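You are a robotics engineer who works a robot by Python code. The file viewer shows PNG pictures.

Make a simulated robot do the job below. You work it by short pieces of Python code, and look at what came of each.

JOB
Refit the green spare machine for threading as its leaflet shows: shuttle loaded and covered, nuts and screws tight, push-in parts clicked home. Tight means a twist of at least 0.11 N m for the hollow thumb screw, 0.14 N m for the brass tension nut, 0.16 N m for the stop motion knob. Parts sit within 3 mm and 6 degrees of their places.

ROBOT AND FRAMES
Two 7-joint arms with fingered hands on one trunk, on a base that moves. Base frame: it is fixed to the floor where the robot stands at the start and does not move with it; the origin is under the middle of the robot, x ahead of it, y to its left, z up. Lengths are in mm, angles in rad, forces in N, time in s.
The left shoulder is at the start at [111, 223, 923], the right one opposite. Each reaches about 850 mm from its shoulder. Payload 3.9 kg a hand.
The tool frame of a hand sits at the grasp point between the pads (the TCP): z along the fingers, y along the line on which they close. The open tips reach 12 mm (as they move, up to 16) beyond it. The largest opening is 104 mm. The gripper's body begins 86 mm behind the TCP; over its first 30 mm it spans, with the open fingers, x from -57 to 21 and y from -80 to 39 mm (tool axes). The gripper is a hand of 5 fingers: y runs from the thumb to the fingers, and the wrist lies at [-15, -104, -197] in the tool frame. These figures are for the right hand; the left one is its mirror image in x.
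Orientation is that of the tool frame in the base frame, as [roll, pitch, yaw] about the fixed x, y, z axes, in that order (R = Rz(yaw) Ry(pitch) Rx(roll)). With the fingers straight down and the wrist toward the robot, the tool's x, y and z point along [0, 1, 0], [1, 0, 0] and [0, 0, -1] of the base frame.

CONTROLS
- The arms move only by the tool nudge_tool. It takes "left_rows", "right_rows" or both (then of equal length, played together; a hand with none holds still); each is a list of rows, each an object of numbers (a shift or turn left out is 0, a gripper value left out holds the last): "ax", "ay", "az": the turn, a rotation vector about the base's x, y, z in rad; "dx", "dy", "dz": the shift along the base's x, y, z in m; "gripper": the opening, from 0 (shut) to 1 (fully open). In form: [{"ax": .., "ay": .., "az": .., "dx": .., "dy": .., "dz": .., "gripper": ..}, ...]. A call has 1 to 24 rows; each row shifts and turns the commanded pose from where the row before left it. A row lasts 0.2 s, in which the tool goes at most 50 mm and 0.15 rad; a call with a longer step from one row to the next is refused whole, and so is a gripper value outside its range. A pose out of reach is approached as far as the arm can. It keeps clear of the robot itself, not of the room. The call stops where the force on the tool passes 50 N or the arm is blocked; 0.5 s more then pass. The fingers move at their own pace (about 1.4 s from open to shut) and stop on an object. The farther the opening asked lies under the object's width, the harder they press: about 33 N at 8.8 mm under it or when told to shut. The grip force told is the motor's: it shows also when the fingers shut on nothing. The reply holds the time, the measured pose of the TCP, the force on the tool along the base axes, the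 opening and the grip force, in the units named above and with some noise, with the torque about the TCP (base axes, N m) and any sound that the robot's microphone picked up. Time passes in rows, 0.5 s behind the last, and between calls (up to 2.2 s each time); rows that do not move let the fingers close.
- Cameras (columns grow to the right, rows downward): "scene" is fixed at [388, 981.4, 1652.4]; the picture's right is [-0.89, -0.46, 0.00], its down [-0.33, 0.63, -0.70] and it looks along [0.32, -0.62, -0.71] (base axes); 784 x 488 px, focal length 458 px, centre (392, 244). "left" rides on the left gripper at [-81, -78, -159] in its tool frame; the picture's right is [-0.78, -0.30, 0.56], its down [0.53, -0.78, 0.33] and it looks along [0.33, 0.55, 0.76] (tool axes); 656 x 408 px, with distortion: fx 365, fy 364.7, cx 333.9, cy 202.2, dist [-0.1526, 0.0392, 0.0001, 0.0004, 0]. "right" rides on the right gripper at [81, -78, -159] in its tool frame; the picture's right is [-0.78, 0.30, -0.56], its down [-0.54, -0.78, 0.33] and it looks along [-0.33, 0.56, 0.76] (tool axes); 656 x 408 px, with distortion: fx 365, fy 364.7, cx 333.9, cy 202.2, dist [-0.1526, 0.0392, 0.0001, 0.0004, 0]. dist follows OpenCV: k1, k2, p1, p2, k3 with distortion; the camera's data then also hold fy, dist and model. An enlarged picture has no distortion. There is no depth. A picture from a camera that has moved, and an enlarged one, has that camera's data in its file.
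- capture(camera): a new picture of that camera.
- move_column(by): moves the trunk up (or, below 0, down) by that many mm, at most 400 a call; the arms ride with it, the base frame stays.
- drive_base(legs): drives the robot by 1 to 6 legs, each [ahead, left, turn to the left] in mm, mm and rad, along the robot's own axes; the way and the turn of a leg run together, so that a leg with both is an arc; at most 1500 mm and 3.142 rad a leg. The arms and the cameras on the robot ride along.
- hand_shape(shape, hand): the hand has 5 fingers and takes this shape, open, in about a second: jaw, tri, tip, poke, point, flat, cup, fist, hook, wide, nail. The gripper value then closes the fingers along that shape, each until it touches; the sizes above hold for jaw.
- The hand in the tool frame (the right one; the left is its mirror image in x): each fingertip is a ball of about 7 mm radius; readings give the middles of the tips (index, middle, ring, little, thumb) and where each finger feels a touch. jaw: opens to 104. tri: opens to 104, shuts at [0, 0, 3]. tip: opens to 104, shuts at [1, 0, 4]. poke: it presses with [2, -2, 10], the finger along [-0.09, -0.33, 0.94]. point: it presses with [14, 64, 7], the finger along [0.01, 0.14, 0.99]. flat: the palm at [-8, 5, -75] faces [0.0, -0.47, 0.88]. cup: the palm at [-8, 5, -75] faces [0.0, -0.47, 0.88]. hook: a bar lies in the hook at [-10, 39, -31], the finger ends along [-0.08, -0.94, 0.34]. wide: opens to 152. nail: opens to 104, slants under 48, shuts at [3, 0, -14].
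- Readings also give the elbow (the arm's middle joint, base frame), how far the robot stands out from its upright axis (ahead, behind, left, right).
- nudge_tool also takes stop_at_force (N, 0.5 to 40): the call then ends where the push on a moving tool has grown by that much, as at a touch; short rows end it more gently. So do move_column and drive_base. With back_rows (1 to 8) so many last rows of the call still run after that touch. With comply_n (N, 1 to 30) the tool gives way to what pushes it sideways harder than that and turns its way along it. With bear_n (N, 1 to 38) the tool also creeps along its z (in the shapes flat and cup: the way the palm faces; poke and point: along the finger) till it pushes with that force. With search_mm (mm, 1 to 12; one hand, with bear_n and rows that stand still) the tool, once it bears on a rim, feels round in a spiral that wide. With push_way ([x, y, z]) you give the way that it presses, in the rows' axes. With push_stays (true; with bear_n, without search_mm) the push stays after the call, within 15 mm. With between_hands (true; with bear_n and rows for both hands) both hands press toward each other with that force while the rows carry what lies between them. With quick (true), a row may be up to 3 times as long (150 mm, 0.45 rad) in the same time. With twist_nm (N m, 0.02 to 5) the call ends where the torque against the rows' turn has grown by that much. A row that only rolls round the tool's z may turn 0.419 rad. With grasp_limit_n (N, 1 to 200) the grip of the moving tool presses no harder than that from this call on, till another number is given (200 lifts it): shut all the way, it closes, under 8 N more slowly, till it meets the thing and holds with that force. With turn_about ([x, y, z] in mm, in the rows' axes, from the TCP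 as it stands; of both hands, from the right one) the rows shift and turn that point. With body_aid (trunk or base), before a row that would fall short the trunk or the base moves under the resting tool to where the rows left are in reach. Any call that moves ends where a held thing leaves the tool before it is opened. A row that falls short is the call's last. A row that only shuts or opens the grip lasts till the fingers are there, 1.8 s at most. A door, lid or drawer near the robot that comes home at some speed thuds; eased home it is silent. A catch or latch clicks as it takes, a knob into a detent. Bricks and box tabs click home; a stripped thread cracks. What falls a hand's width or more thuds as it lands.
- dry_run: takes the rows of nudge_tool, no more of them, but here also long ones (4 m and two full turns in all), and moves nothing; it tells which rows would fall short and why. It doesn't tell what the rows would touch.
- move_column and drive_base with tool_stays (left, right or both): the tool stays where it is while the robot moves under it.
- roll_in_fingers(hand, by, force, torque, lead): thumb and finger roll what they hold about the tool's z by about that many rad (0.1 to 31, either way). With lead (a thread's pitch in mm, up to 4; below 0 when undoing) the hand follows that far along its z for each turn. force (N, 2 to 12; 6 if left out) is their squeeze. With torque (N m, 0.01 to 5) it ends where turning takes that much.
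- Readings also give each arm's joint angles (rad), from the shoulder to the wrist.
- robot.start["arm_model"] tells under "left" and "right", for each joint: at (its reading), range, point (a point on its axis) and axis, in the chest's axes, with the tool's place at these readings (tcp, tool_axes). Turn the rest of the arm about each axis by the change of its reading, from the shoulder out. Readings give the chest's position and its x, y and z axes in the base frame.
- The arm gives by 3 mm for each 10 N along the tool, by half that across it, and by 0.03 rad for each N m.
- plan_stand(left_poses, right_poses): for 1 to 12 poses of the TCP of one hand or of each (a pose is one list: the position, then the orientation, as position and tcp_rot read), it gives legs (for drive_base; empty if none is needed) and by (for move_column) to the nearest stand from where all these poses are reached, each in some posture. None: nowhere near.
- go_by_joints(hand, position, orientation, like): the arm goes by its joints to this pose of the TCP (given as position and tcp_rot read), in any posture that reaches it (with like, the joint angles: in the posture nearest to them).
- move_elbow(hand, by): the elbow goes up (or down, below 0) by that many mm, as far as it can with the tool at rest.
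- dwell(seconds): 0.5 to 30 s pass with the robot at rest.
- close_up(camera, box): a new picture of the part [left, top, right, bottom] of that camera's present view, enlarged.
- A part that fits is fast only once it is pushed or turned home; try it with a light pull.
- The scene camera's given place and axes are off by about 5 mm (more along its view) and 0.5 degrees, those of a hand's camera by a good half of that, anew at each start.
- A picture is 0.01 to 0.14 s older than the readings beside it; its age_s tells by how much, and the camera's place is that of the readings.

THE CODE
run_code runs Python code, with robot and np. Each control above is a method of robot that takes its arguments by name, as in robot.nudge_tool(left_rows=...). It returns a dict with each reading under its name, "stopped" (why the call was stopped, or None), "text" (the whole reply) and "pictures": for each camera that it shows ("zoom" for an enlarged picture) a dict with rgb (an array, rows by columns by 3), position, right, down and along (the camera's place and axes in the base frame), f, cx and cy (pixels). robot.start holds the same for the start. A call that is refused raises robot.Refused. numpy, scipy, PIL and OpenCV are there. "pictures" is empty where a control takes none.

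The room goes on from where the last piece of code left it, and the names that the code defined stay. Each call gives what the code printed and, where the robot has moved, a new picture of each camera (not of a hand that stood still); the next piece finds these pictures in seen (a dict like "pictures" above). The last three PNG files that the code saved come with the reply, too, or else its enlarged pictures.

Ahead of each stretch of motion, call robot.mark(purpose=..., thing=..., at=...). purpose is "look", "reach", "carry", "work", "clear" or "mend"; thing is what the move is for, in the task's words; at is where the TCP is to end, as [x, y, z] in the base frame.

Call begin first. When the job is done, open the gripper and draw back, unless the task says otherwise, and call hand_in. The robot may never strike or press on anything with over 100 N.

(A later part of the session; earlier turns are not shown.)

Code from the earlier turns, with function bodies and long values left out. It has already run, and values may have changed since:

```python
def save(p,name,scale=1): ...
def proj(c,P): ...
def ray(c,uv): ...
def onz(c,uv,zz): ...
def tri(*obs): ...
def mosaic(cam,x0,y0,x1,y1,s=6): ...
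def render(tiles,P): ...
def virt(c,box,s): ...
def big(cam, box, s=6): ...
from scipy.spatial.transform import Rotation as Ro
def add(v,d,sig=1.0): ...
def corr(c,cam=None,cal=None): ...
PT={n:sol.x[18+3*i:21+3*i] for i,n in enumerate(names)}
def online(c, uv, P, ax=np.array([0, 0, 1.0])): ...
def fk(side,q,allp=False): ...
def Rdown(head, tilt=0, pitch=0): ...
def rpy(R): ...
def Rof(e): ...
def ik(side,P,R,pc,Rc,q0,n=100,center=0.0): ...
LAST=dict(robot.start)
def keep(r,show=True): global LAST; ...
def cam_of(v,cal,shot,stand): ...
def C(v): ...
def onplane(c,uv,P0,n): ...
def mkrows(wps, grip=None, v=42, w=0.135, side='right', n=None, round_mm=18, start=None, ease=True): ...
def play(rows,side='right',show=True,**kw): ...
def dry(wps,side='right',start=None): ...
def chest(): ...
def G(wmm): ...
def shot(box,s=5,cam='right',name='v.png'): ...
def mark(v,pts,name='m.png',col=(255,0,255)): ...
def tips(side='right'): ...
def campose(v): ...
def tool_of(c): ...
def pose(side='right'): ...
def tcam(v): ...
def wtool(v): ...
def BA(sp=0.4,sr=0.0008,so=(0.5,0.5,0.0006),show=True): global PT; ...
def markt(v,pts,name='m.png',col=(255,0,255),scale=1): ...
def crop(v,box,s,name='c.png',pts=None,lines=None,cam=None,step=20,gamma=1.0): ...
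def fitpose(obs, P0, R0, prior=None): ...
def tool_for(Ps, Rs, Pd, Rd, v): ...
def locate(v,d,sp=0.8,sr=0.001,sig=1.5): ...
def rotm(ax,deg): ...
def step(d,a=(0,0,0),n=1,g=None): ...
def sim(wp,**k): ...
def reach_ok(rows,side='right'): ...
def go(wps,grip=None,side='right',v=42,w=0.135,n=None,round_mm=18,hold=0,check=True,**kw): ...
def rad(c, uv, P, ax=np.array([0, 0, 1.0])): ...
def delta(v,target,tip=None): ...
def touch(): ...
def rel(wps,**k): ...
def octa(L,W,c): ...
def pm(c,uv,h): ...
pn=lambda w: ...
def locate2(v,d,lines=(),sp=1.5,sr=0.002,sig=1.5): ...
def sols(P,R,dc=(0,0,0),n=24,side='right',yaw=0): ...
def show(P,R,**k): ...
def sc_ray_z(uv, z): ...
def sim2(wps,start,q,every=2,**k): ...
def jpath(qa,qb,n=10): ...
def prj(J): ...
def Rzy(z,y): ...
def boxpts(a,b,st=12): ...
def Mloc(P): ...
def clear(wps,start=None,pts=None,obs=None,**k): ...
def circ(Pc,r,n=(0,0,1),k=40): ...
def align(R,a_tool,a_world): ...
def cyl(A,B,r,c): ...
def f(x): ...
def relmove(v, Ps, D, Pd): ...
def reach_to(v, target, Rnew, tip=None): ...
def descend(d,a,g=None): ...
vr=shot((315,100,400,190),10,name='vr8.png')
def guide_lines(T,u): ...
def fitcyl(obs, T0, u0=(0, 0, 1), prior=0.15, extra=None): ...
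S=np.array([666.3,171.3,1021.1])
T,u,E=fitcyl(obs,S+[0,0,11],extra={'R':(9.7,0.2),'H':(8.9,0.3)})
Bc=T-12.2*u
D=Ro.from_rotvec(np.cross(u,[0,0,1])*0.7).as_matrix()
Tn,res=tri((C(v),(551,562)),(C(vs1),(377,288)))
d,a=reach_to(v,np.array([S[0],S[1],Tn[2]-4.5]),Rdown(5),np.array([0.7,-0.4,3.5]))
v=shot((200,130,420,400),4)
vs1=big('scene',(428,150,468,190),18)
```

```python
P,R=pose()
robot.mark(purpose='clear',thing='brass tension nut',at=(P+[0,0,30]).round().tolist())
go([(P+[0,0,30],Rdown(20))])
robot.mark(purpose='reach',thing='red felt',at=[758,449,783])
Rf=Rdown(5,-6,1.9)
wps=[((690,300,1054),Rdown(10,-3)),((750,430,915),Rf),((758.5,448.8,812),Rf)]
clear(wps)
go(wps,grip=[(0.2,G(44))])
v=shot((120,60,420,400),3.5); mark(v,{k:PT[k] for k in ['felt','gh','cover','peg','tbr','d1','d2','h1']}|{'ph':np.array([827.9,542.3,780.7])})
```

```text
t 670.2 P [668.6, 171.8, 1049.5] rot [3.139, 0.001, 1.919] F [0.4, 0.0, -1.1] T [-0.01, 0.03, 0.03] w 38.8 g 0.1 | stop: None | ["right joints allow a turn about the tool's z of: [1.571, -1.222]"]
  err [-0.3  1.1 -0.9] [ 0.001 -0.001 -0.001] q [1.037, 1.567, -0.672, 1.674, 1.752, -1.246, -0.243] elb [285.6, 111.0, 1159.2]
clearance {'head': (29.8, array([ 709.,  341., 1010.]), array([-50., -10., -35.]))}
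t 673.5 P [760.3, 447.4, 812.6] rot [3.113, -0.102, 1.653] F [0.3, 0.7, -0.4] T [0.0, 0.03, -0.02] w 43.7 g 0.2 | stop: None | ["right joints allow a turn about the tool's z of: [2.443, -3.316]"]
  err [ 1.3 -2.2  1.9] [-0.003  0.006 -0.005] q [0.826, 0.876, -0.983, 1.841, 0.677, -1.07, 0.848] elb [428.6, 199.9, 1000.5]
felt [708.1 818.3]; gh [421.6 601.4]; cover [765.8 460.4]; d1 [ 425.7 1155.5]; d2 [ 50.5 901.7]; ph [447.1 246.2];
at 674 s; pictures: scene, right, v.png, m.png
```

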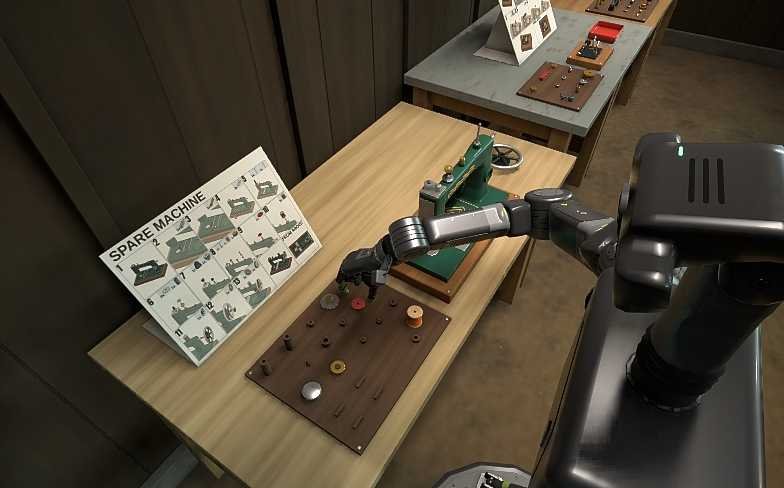

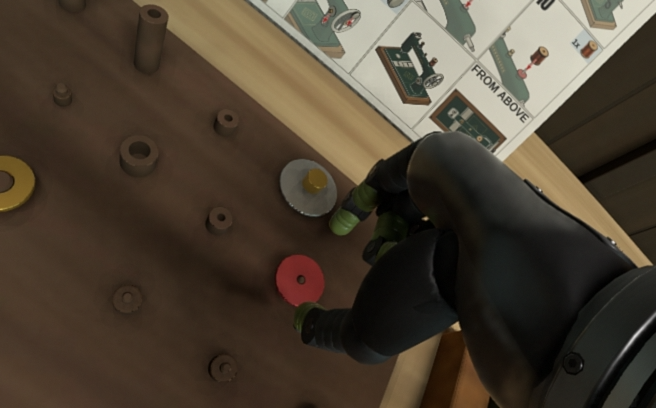

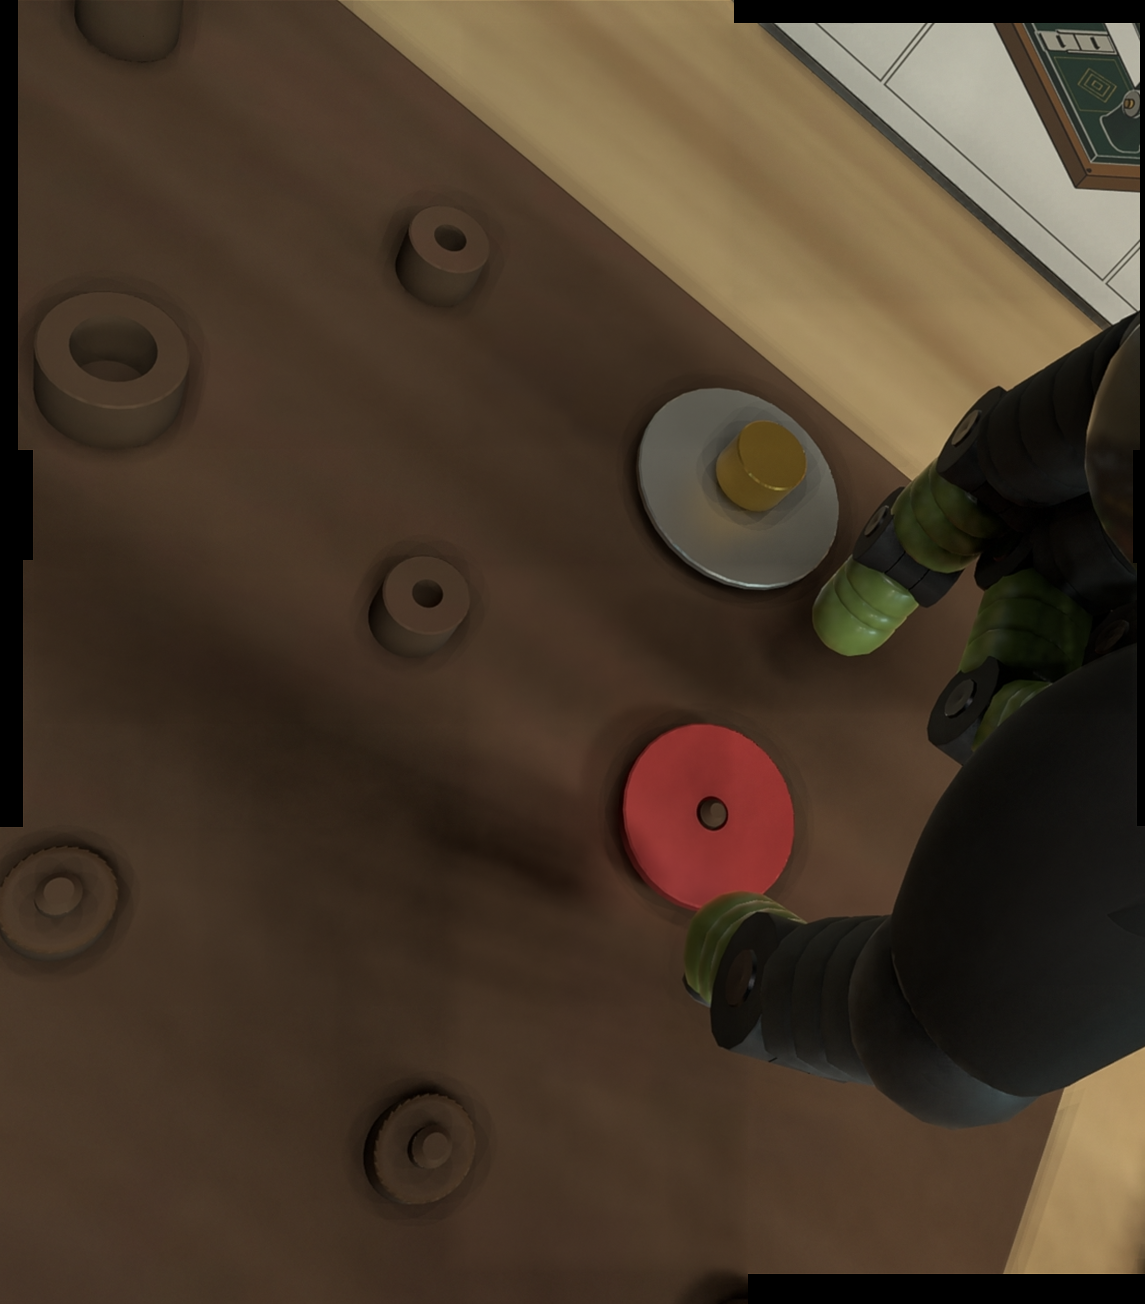

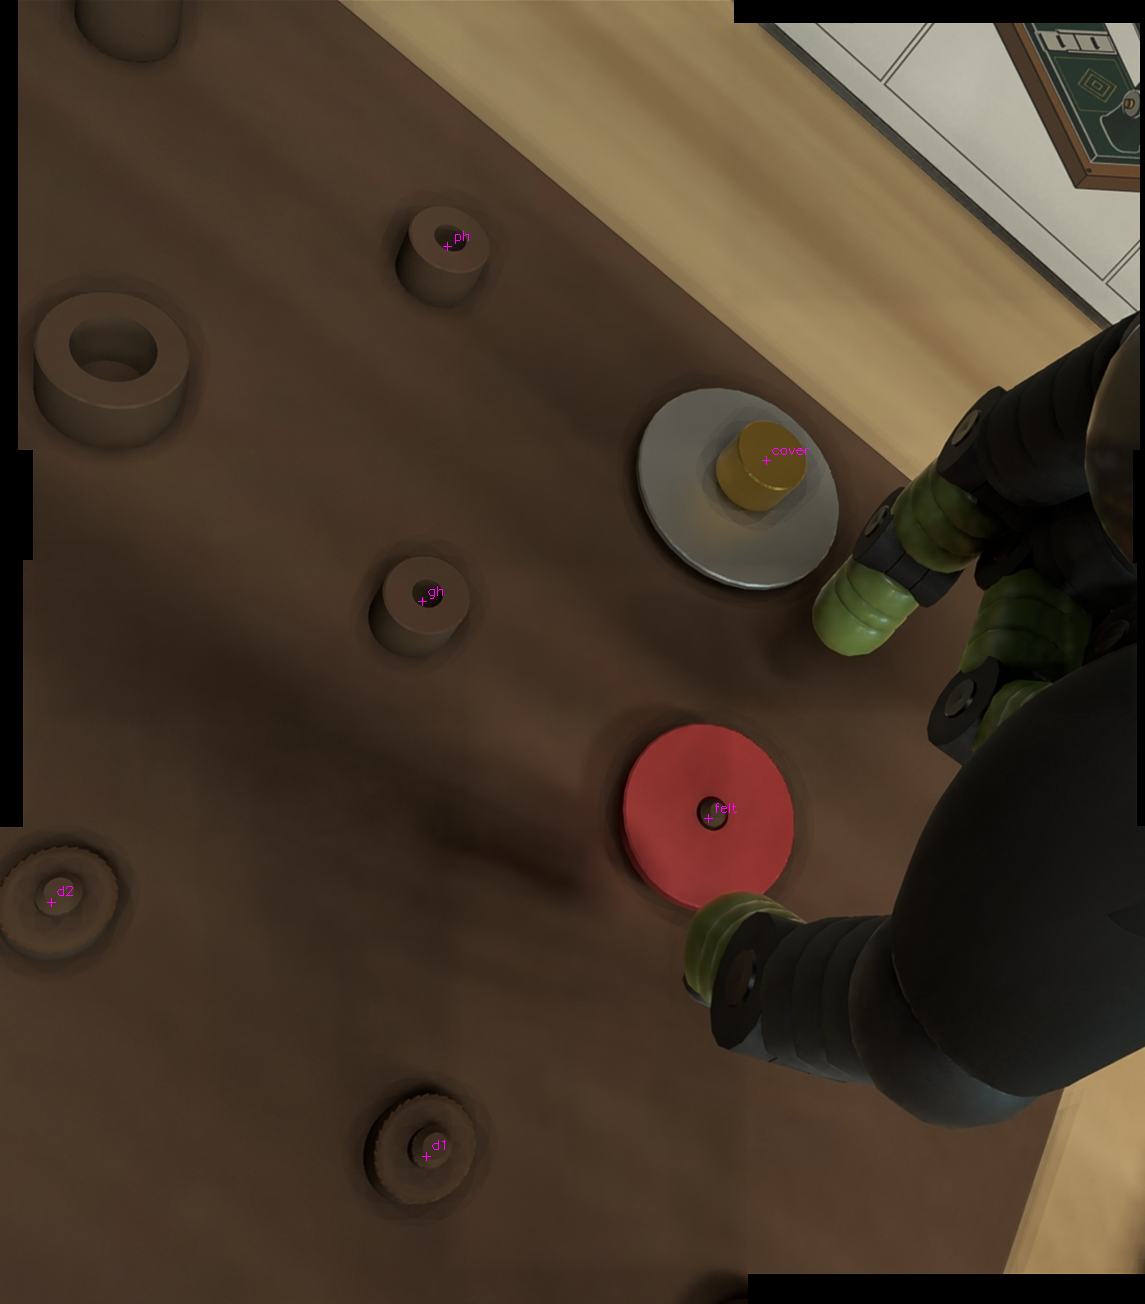

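```python
PT['ph']=np.array([827.9,542.3,780.7])
locate2(v,{'ph':(450,237.5),'gh':(427,593),'cover':(772,455),'d1':(435,1148),'d2':(59,893),'felt':(715,811)},sp=2,sr=0.003)
vF=v; vs2=big('scene',(346,292,372,316),24)
crop(vs2,(40,60,560,520),2,'c1.png',gamma=0.7,step=40); crop(v,(600,700,820,930),4,'c2.png',gamma=0.7)
print(LAST['right_fingertips'])
```

```text
shot [-1.4026  1.0955  0.342  -0.0012  0.0013  0.0012] res px [ 1.8  1.2  0.8  0.7 -0.7 -1.9 -0.7 -0.4 -0.8  0.6 -0.1 -0.2]
[[0.0, 29.0, 4.3], [-8.9, -3.5, -47.1], [-25.2, -6.7, -54.9], [-36.2, -9.7, -61.2], [0.6, -29.7, 3.1]]
at 674 s; pictures: c1.png, c2.png
```

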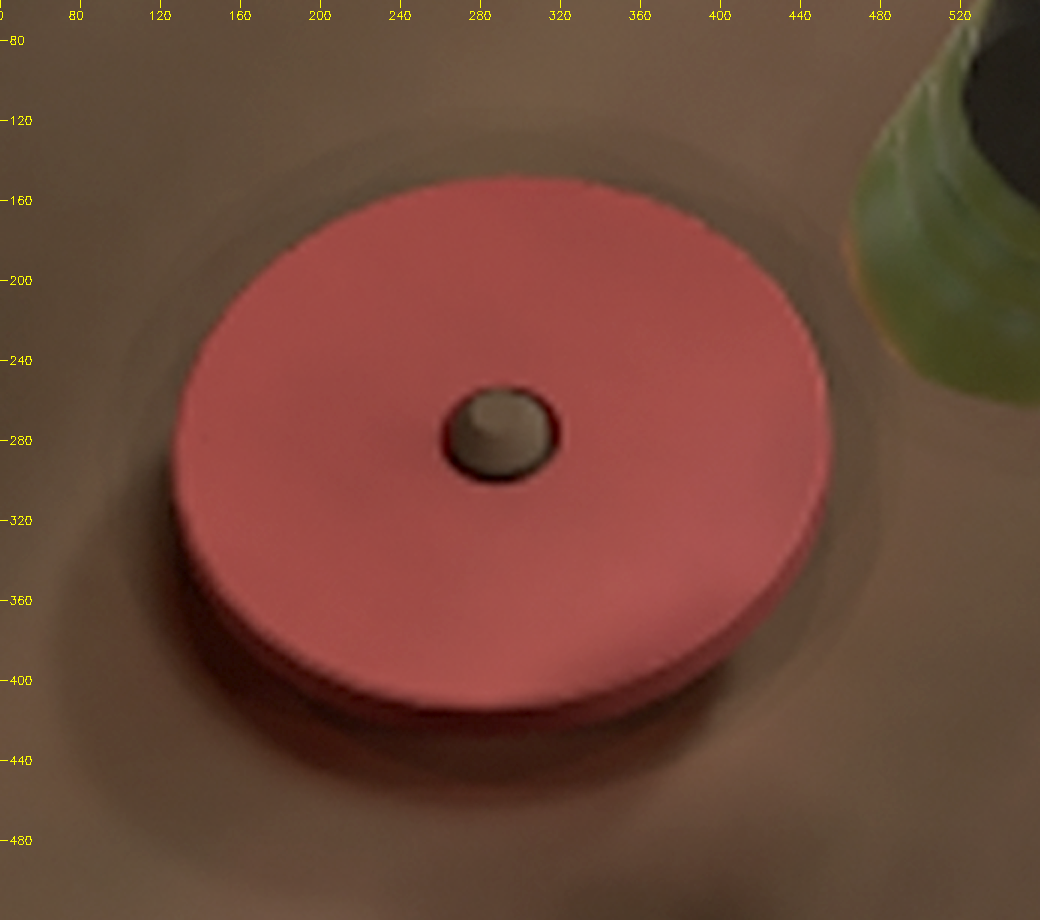

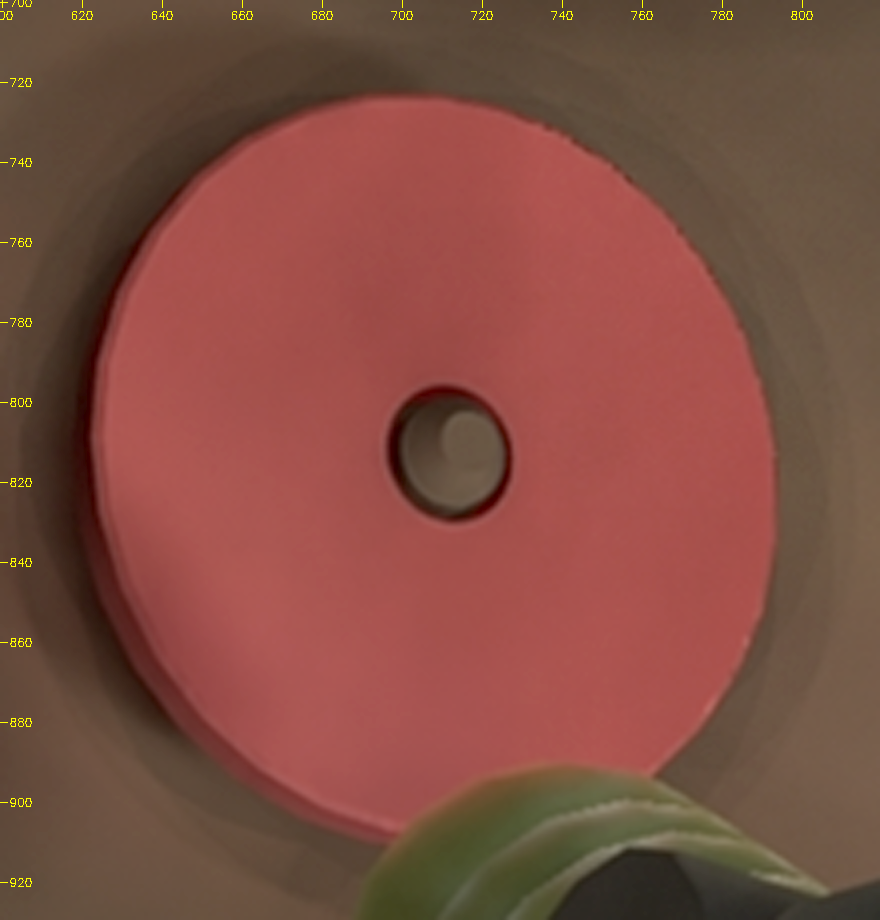

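```python
cr,cs=C(v),C(vs2)
print('peg',tri((cr,(716.5,809)),(cs,(290,267))),tri((cr,(716.5,809)),(cs,(290,267)),(C(vr),(0,0)))[1][:0])
obs=[(cr,'p',0,0,[(711.7,812.7)]),(cs,'p',0,0,[(290.5,277.5)]),(cr,'c',0.3,'R',[(700,723),(794,825),(760,748),(775,880)]),(cs,'c',0.3,'R',[(300,147),(456,270),(127,290),(180,185)]),
     (cr,'c','H','R-0.2',[(618.5,812),(645,886)]),(cs,'c','H','R-0.2',[(290,428),(400,390)])]
T,u,E=fitcyl(obs,PT['felt'],prior=0.005,extra={'R':(16.5,1),'H':(2.7,1)})
```

```text
peg (array([757.7, 449.2, 783.3]), array([0., 0.])) []
T [757.48 449.2  781.63] u [-0.001  0.     1.   ] {'R': 15.96, 'H': 2.99} res [ 0.07 -0.11  0.25  0.07 -0.24 -0.09 -0.34 -0.07  0.12 -0.13  0.19  0.4  -0.14  0.6  -0.13 -0.23]
at 674 s; pictures: none, as the robot has not moved
```

```python
locate2(v,{'ph':(450,237.5),'gh':(427,593),'cover':(772,455),'d1':(435,1148),'d2':(59,893)},sp=2,sr=0.003)
F0,res=tri((C(v),(711.7,812.7)),(cs,(290.5,277.5))); print(F0,res)
tgt=onz(C(v),(711.7,812.7),781.2); tgt[2]=779.8; print(tgt.round(1))
d,a=reach_to(v,tgt,Rf,np.array([0.5,-0.7,3.3])); print(d.round(1),a.round(3))
play(descend(d,a)+[{}]+[{'gripper':0}]+[{}]*2,grasp_limit_n=3.5); touch()
v=shot((200,130,420,400),4); vs2=big('scene',(340,285,380,320),18); save(vs2,'vs.png')
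```

```text
shot [-1.3943  1.0897  0.3274 -0.0013  0.0013  0.0012] res px [ 1.8  1.1  0.8  0.7 -0.8 -1.9 -0.7 -0.5 -0.8  0.5]
[757.7 449.1 781.2] [0.2 0.2]
[757.5 449.1 779.8]
[ -0.6   1.9 -29.5] [ 0.003 -0.006  0.007]
t 676.0 P [759.1, 448.7, 783.8] rot [3.105, -0.103, 1.663] F [0.6, -0.7, -1.1] T [0.02, 0.02, -0.01] w 26.5 g 3.5 | stop: None | ["right joints allow a turn about the tool's z of: [2.443, -3.316]"]
   tips [[0.5, 19.0, 4.0], [-0.3, -23.1, 2.9]] touch [[-0.1, 13.7, 4.5], None, None, None, [-0.1, -17.3, 3.4]]
at 676 s; pictures: scene, right, v.png, vs.png
```

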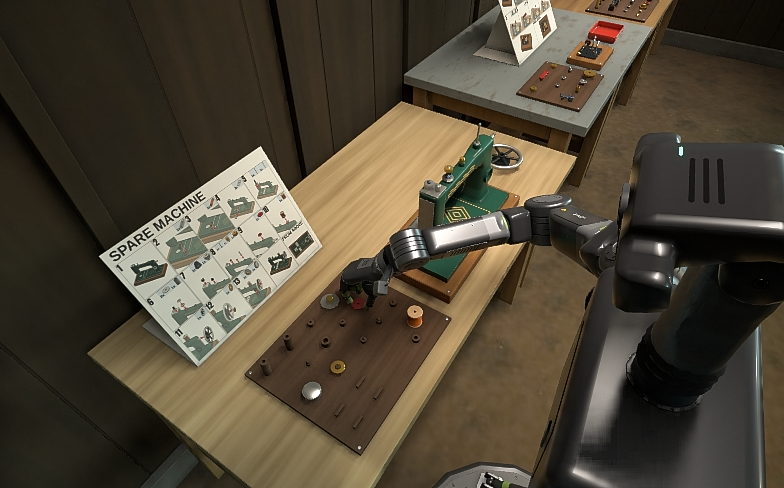

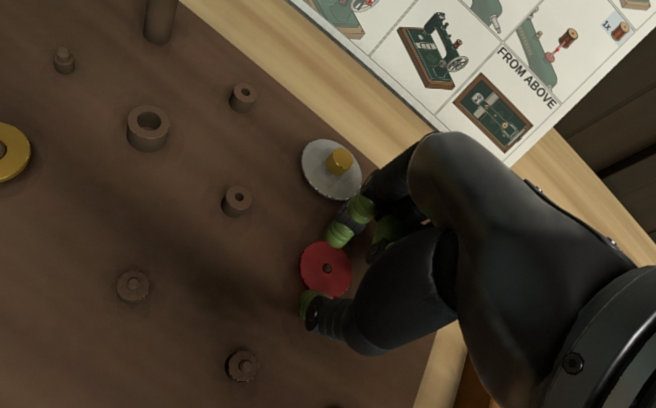

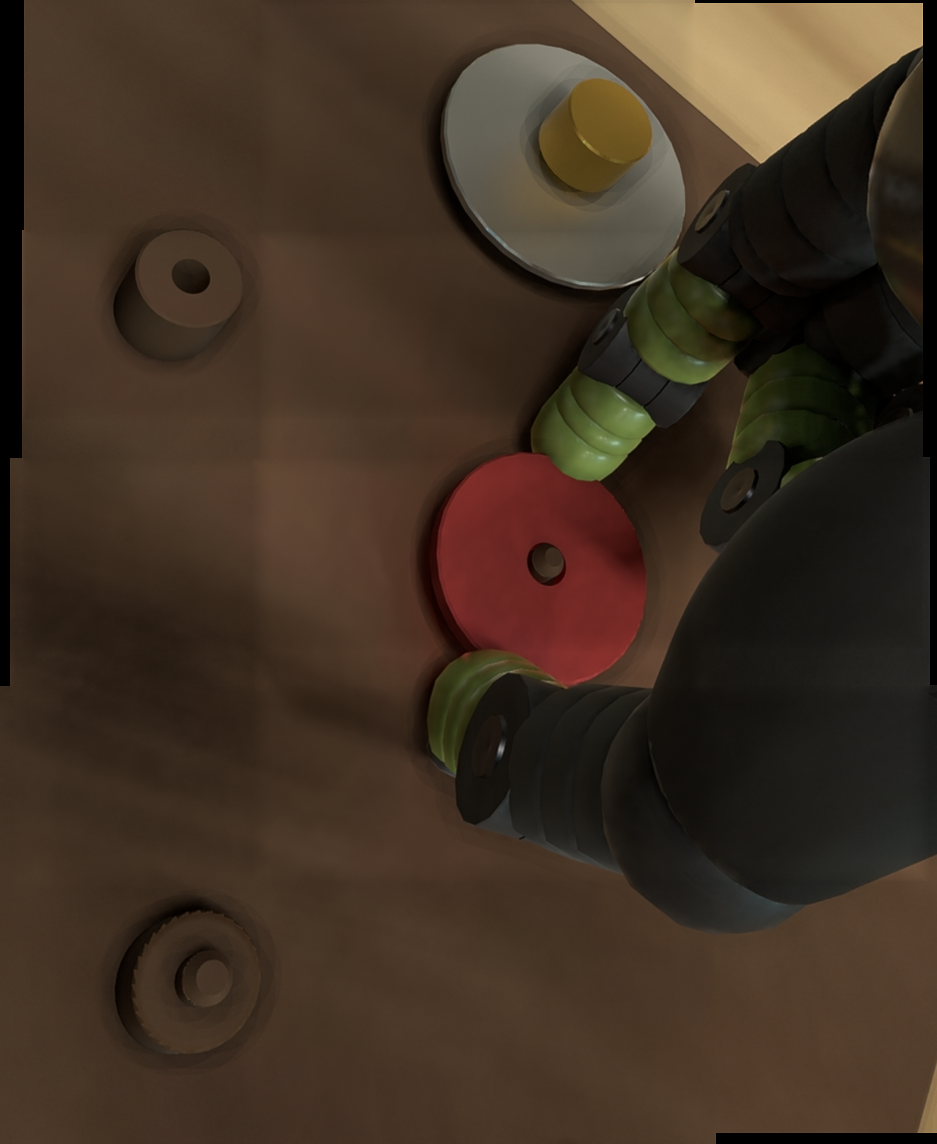

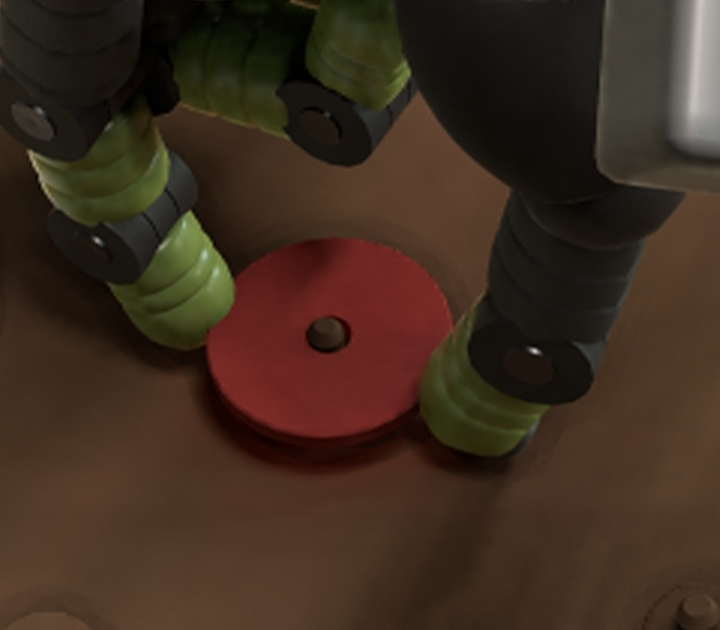

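```python
P,R=pose()
robot.mark(purpose='carry',thing='red felt',at=[654,22,1005])
wps=[(P+[0,0,30],None),((735,410,940),None),((700,320,1058),None),((670,120,1078),None),((655,30,1078),None),((654,21.5,1067.5),Rf)]
clear(wps)
go(wps,round_mm=14); touch()
v=shot((100,100,420,408),4); mark(v,{k:PT[k] for k in ['stud','gtop','ptop','df','dl','dr','gfl','gfr','b2']})
vs1=big('scene',(462,105,502,150),18); save(vs1,'vs.png')
```

```text
clearance {'head': (39.7, array([ 712.,  351., 1018.]), array([-50., -10., -35.]))}
t 679.9 P [654.2, 19.8, 1065.9] rot [3.111, -0.109, 1.658] F [-0.6, -0.2, -0.3] T [-0.03, 0.01, 0.02] w 26.2 g 3.2 | stop: None | ["right joints allow a turn about the tool's z of: [1.745, -0.698]"]
  err [-0.4 -2.7 -0.3] [ 0.005  0.002 -0.002] q [1.054, 1.515, -0.555, 1.14, 1.749, -1.398, -0.44] elb [300.6, 110.8, 1147.8]
   tips [[0.5, 19.0, 4.0], [-0.3, -23.1, 2.9]] touch [[-0.1, 14.8, 3.7], None, None, None, [0.7, -16.4, 2.7]]
stud [ 37.3 153.8]; gtop [429.5 505.8]; ptop [968.8 722. ]; df [220.8 963.5]; dl [235.7 727.1]; dr [469.5 891. ]; gfr [ 340.9 1201. ]; b2 [821.7 810.3];
at 680 s; pictures: scene, right, v.png, m.png, vs.png
```

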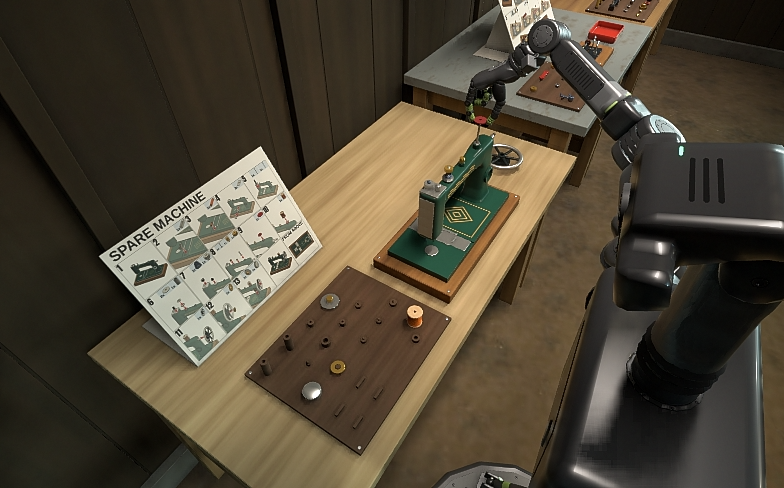

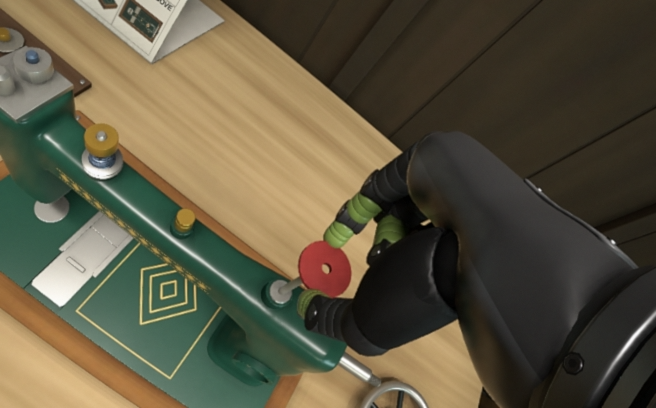

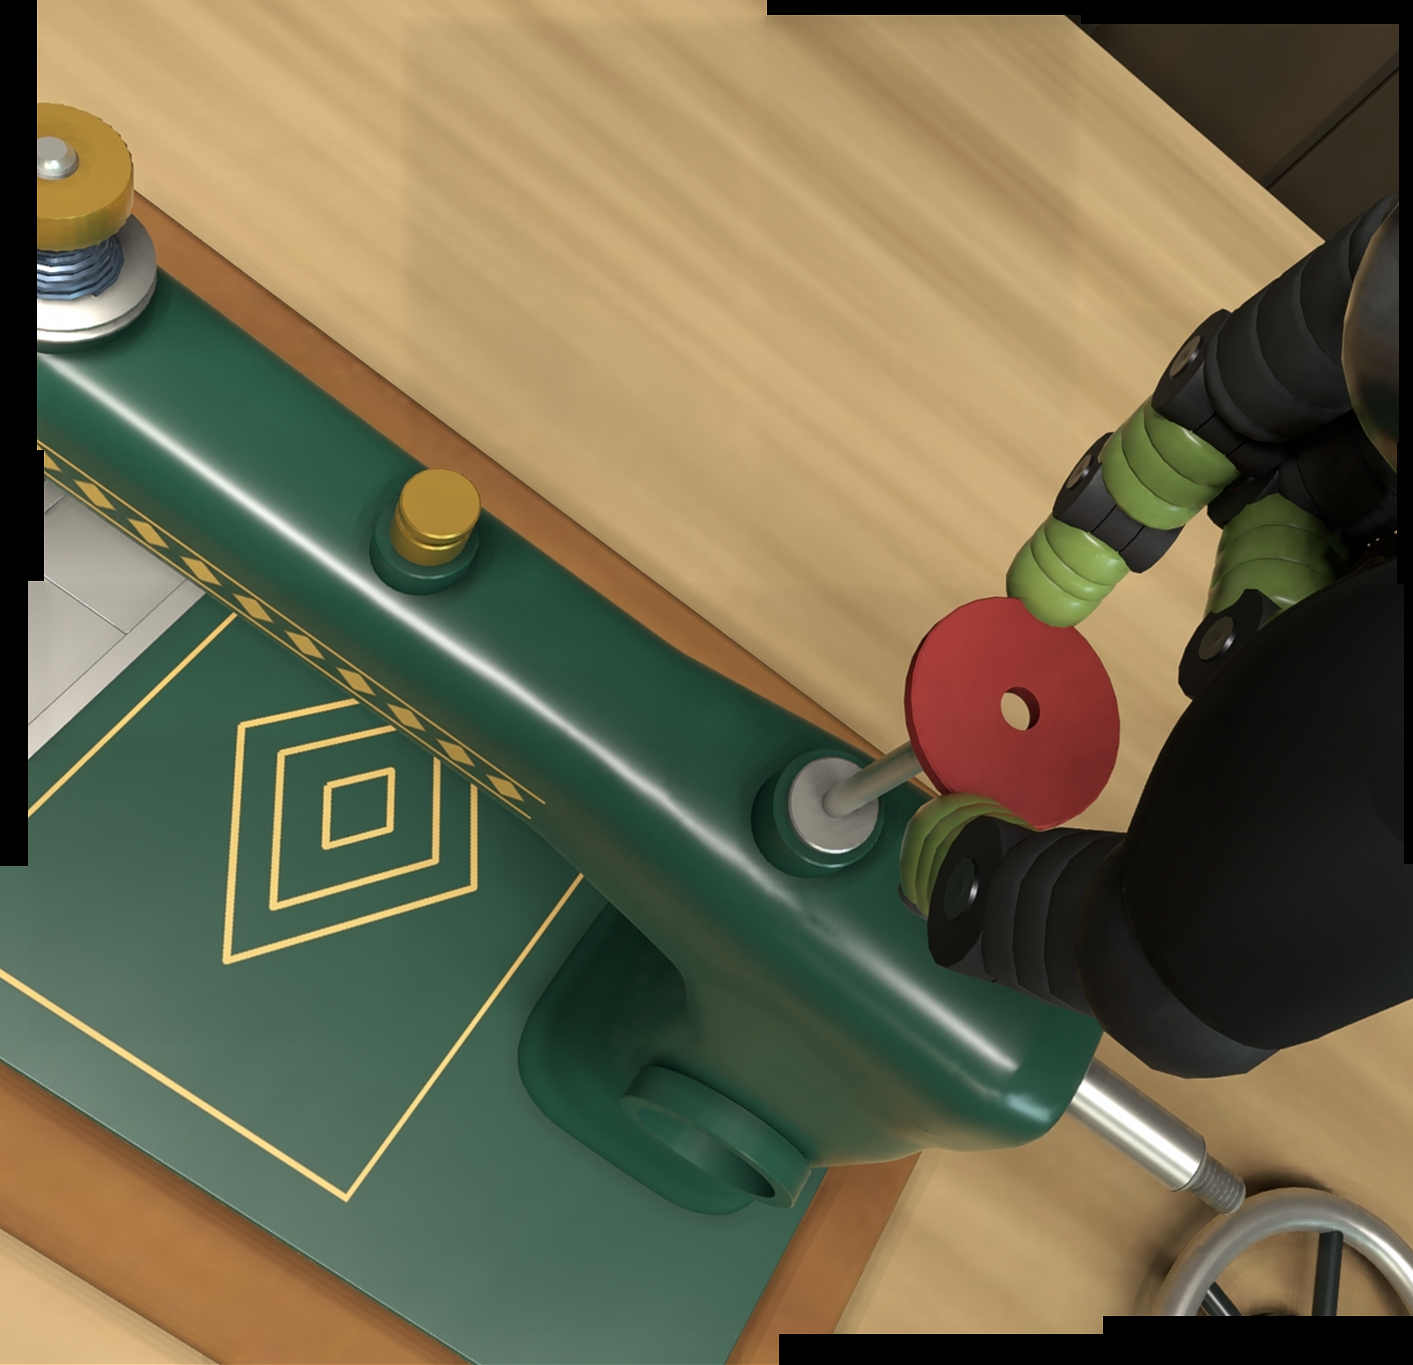

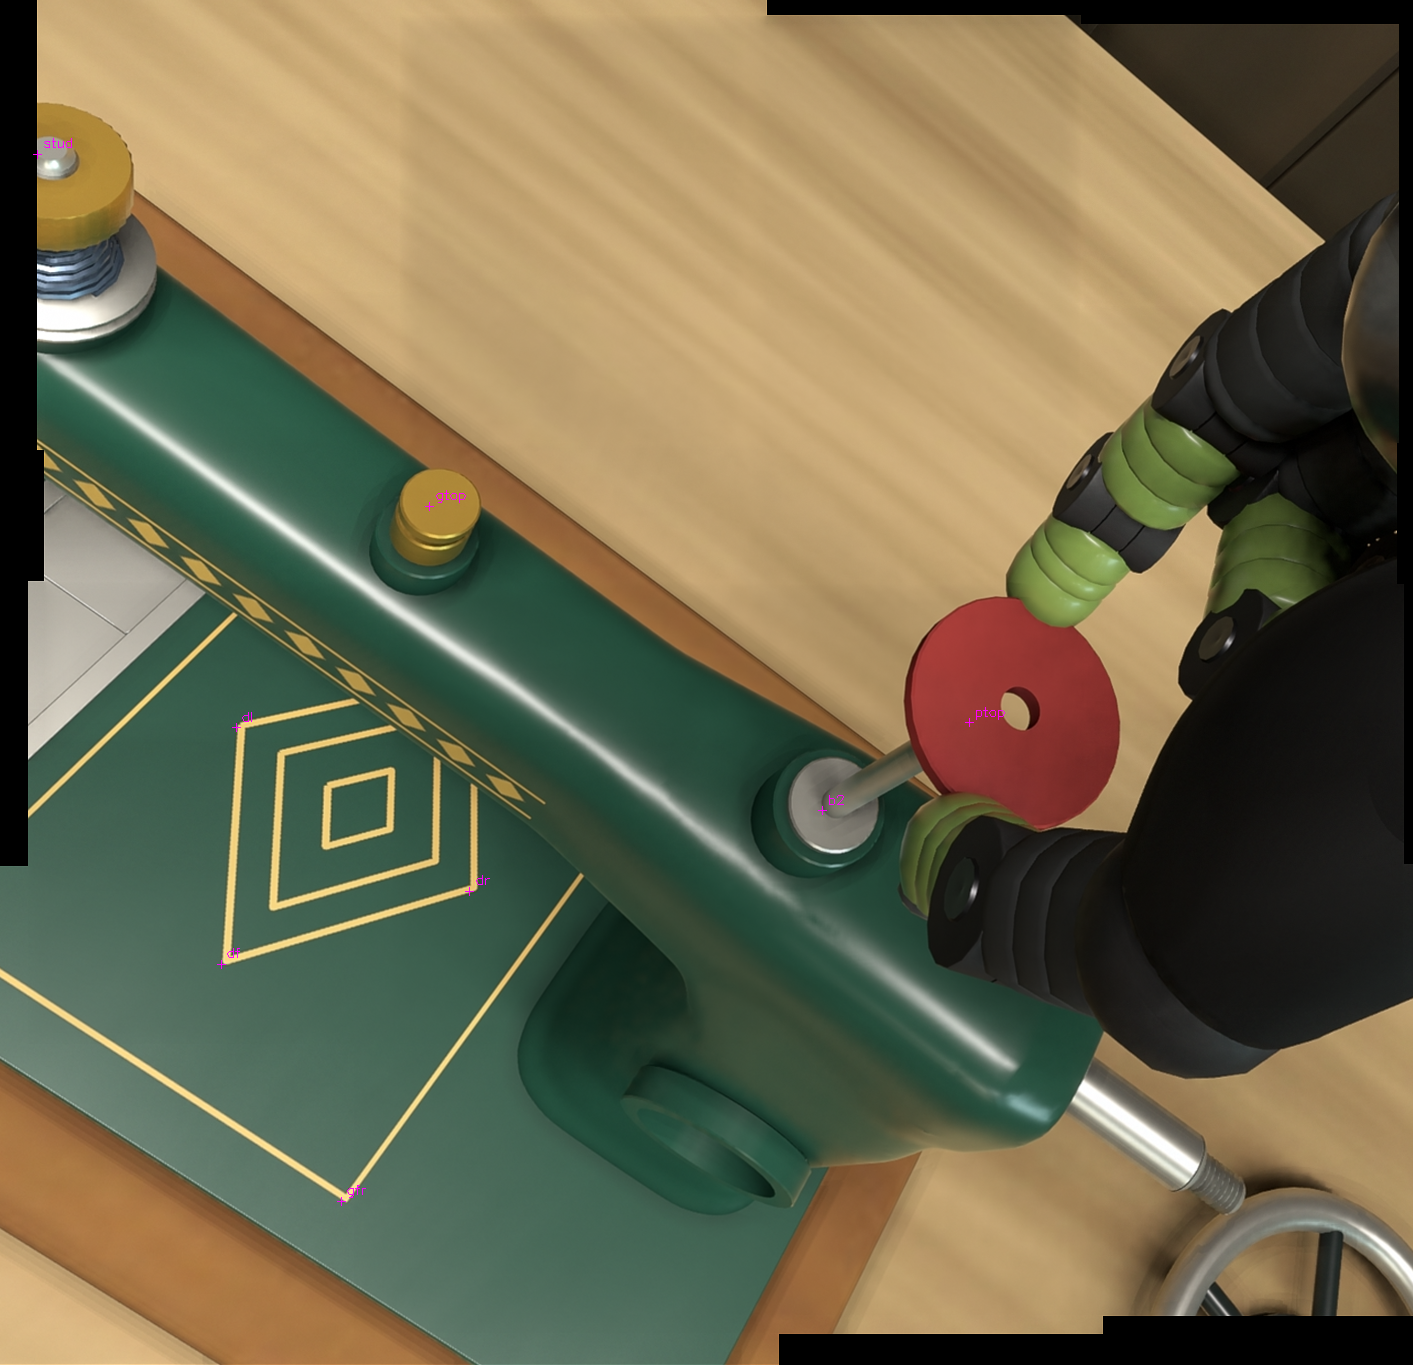

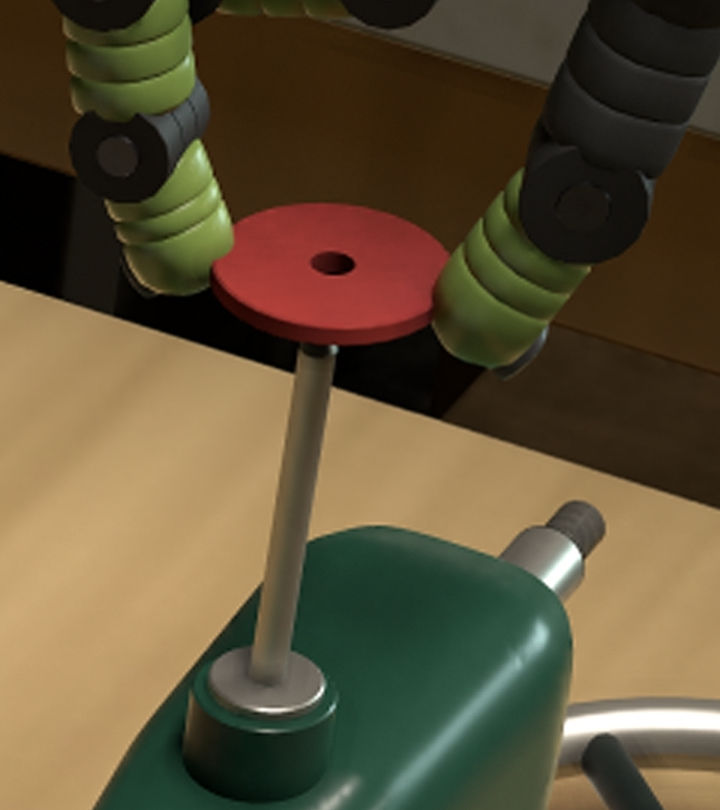

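```python
PT['pfl2']=PT['b2']+[0,0,2]
locate2(v,{'stud':(51,147),'gtop':(441,502),'pfl2':(835,803),'df':(227,962),'dl':(241,725),'dr':(474,887),'gfr':(346,1197)},sp=2,sr=0.003)
cr,cs=C(v),C(vs1); vW2=v; vsW2=vs1
print('pin top on z',onz(cs,(446-7*18,152+10*18),1054.5).round(1), proj(cs,PT['ptop']).round(1))
obs=[(cr,'p',0,0,[(1020,708.5)]),(cs,'p',0,0,[(333,263.5)]),(cr,'c',0.3,'R',[(1000,596.5),(1119.5,718),(1040,831),(1090,803)]),(cs,'c',0.3,'R',[(325,203),(213,262),(420,228),(335,329)]),
     (cr,'c',2.8,'R-0.2',[(904.5,703)]),(cs,'c',2.8,'R-0.2',[(335,345),(240,318)])]
T,u,E=fitcyl(obs,PT['ptop']+[0,0,10],extra={'R':(16,0.2)})
B=T-3*u; print(B.round(2),(PT['ptop']-B).round(2))
```

```text
shot [-1.8925  0.8859 -0.4094  0.001   0.0012 -0.0012] res px [-0.3  1.2 -0.6 -1.1  0.4  0.2 -0.6 -1.7  0.2 -0.9  0.6  1.3  0.4  0.8]
pin top on z [ 651.8   22.5 1054.5] [318.1 328. ]
T [ 651.98   19.9  1063.3 ] u [-0.002 -0.012  1.   ] {'R': 15.96} res [ 0.01  0.02  0.12  0.03 -0.03  0.01  0.26 -0.24  0.05 -0.07  0.03 -0.02 -0.06 -0.05  0.11]
[ 651.98   19.93 1060.3 ] [ 0.32  1.87 -5.7 ]
at 680 s; pictures: none, as the robot has not moved
```

```python
PT['ptop']=np.array([652.1,21.9,1054.2])
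d=PT['ptop']-B
play(step([d[0],d[1],-2.5])+step([0,0,-2])+[{}]+step([0,0,-9],n=4),stop_at_force=2); touch()
v=shot((200,130,420,400),4); vs1=big('scene',(462,105,502,150),18); save(vs1,'vs.png')
```

```text
t 682.1 P [654.3, 22.9, 1053.4] rot [3.11, -0.107, 1.655] F [-0.8, -0.2, -0.4] T [-0.01, 0.03, -0.01] w 26.2 g 3.5 | stop: None | ["right joints allow a turn about the tool's z of: [1.745, -0.698]"]
   tips [[0.5, 19.0, 4.0], [-0.3, -23.1, 2.9]] touch [[0.3, 13.8, 4.5], None, None, None, [1.0, -17.2, 3.7]]
at 682 s; pictures: scene, right, v.png, vs.png
```

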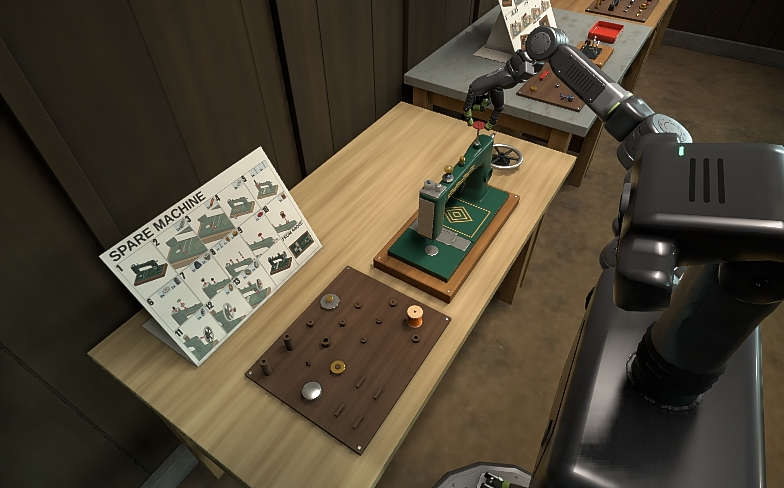

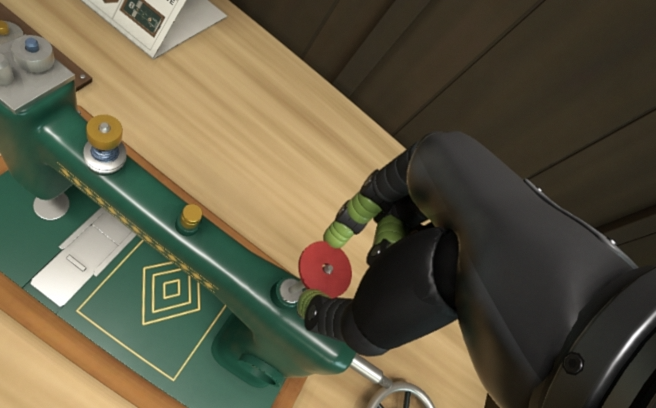

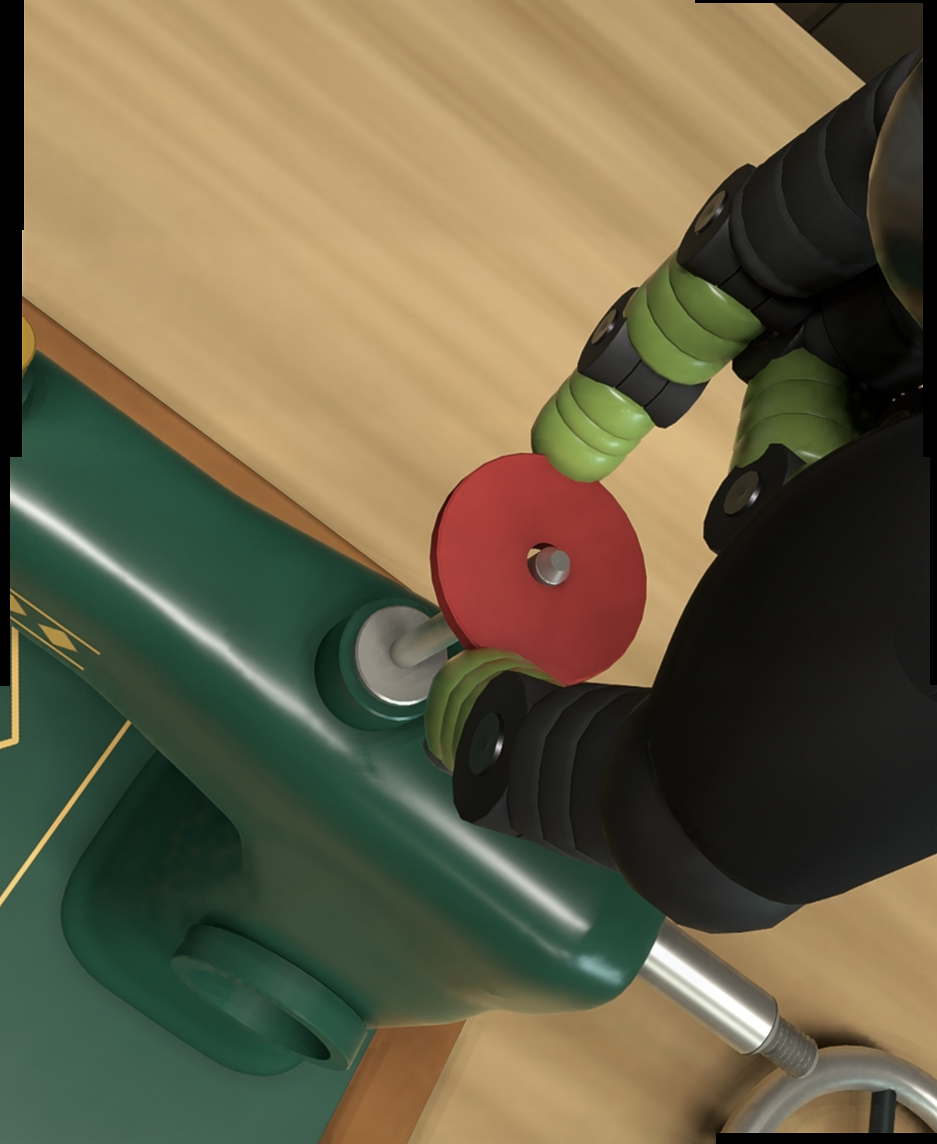

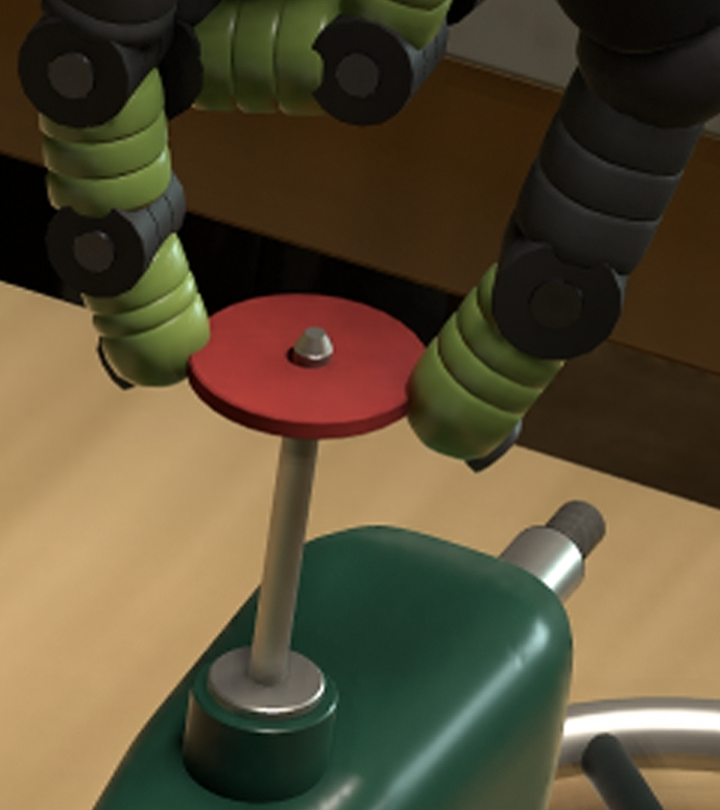

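```python
play(step([-0.5,-0.2,-5])+step([0,0,-37],n=5)+step([0,0,-5.5],n=3),stop_at_force=3); touch()
v=shot((200,130,420,400),4); vs1=big('scene',(455,115,495,160),18); save(vs1,'vs.png')
```

```text
t 684.7 P [653.4, 22.7, 1005.5] rot [3.11, -0.107, 1.657] F [-0.2, -0.8, 0.0] T [0.04, 0.04, -0.02] w 26.2 g 3.7 | stop: None | ["right joints allow a turn about the tool's z of: [1.92, -0.873]"]
   tips [[0.5, 19.0, 4.0], [-0.3, -23.1, 2.9]] touch [[0.1, 13.6, 4.1], None, None, None, [0.6, -17.2, 2.7]]
at 685 s; pictures: scene, right, v.png, vs.png
```

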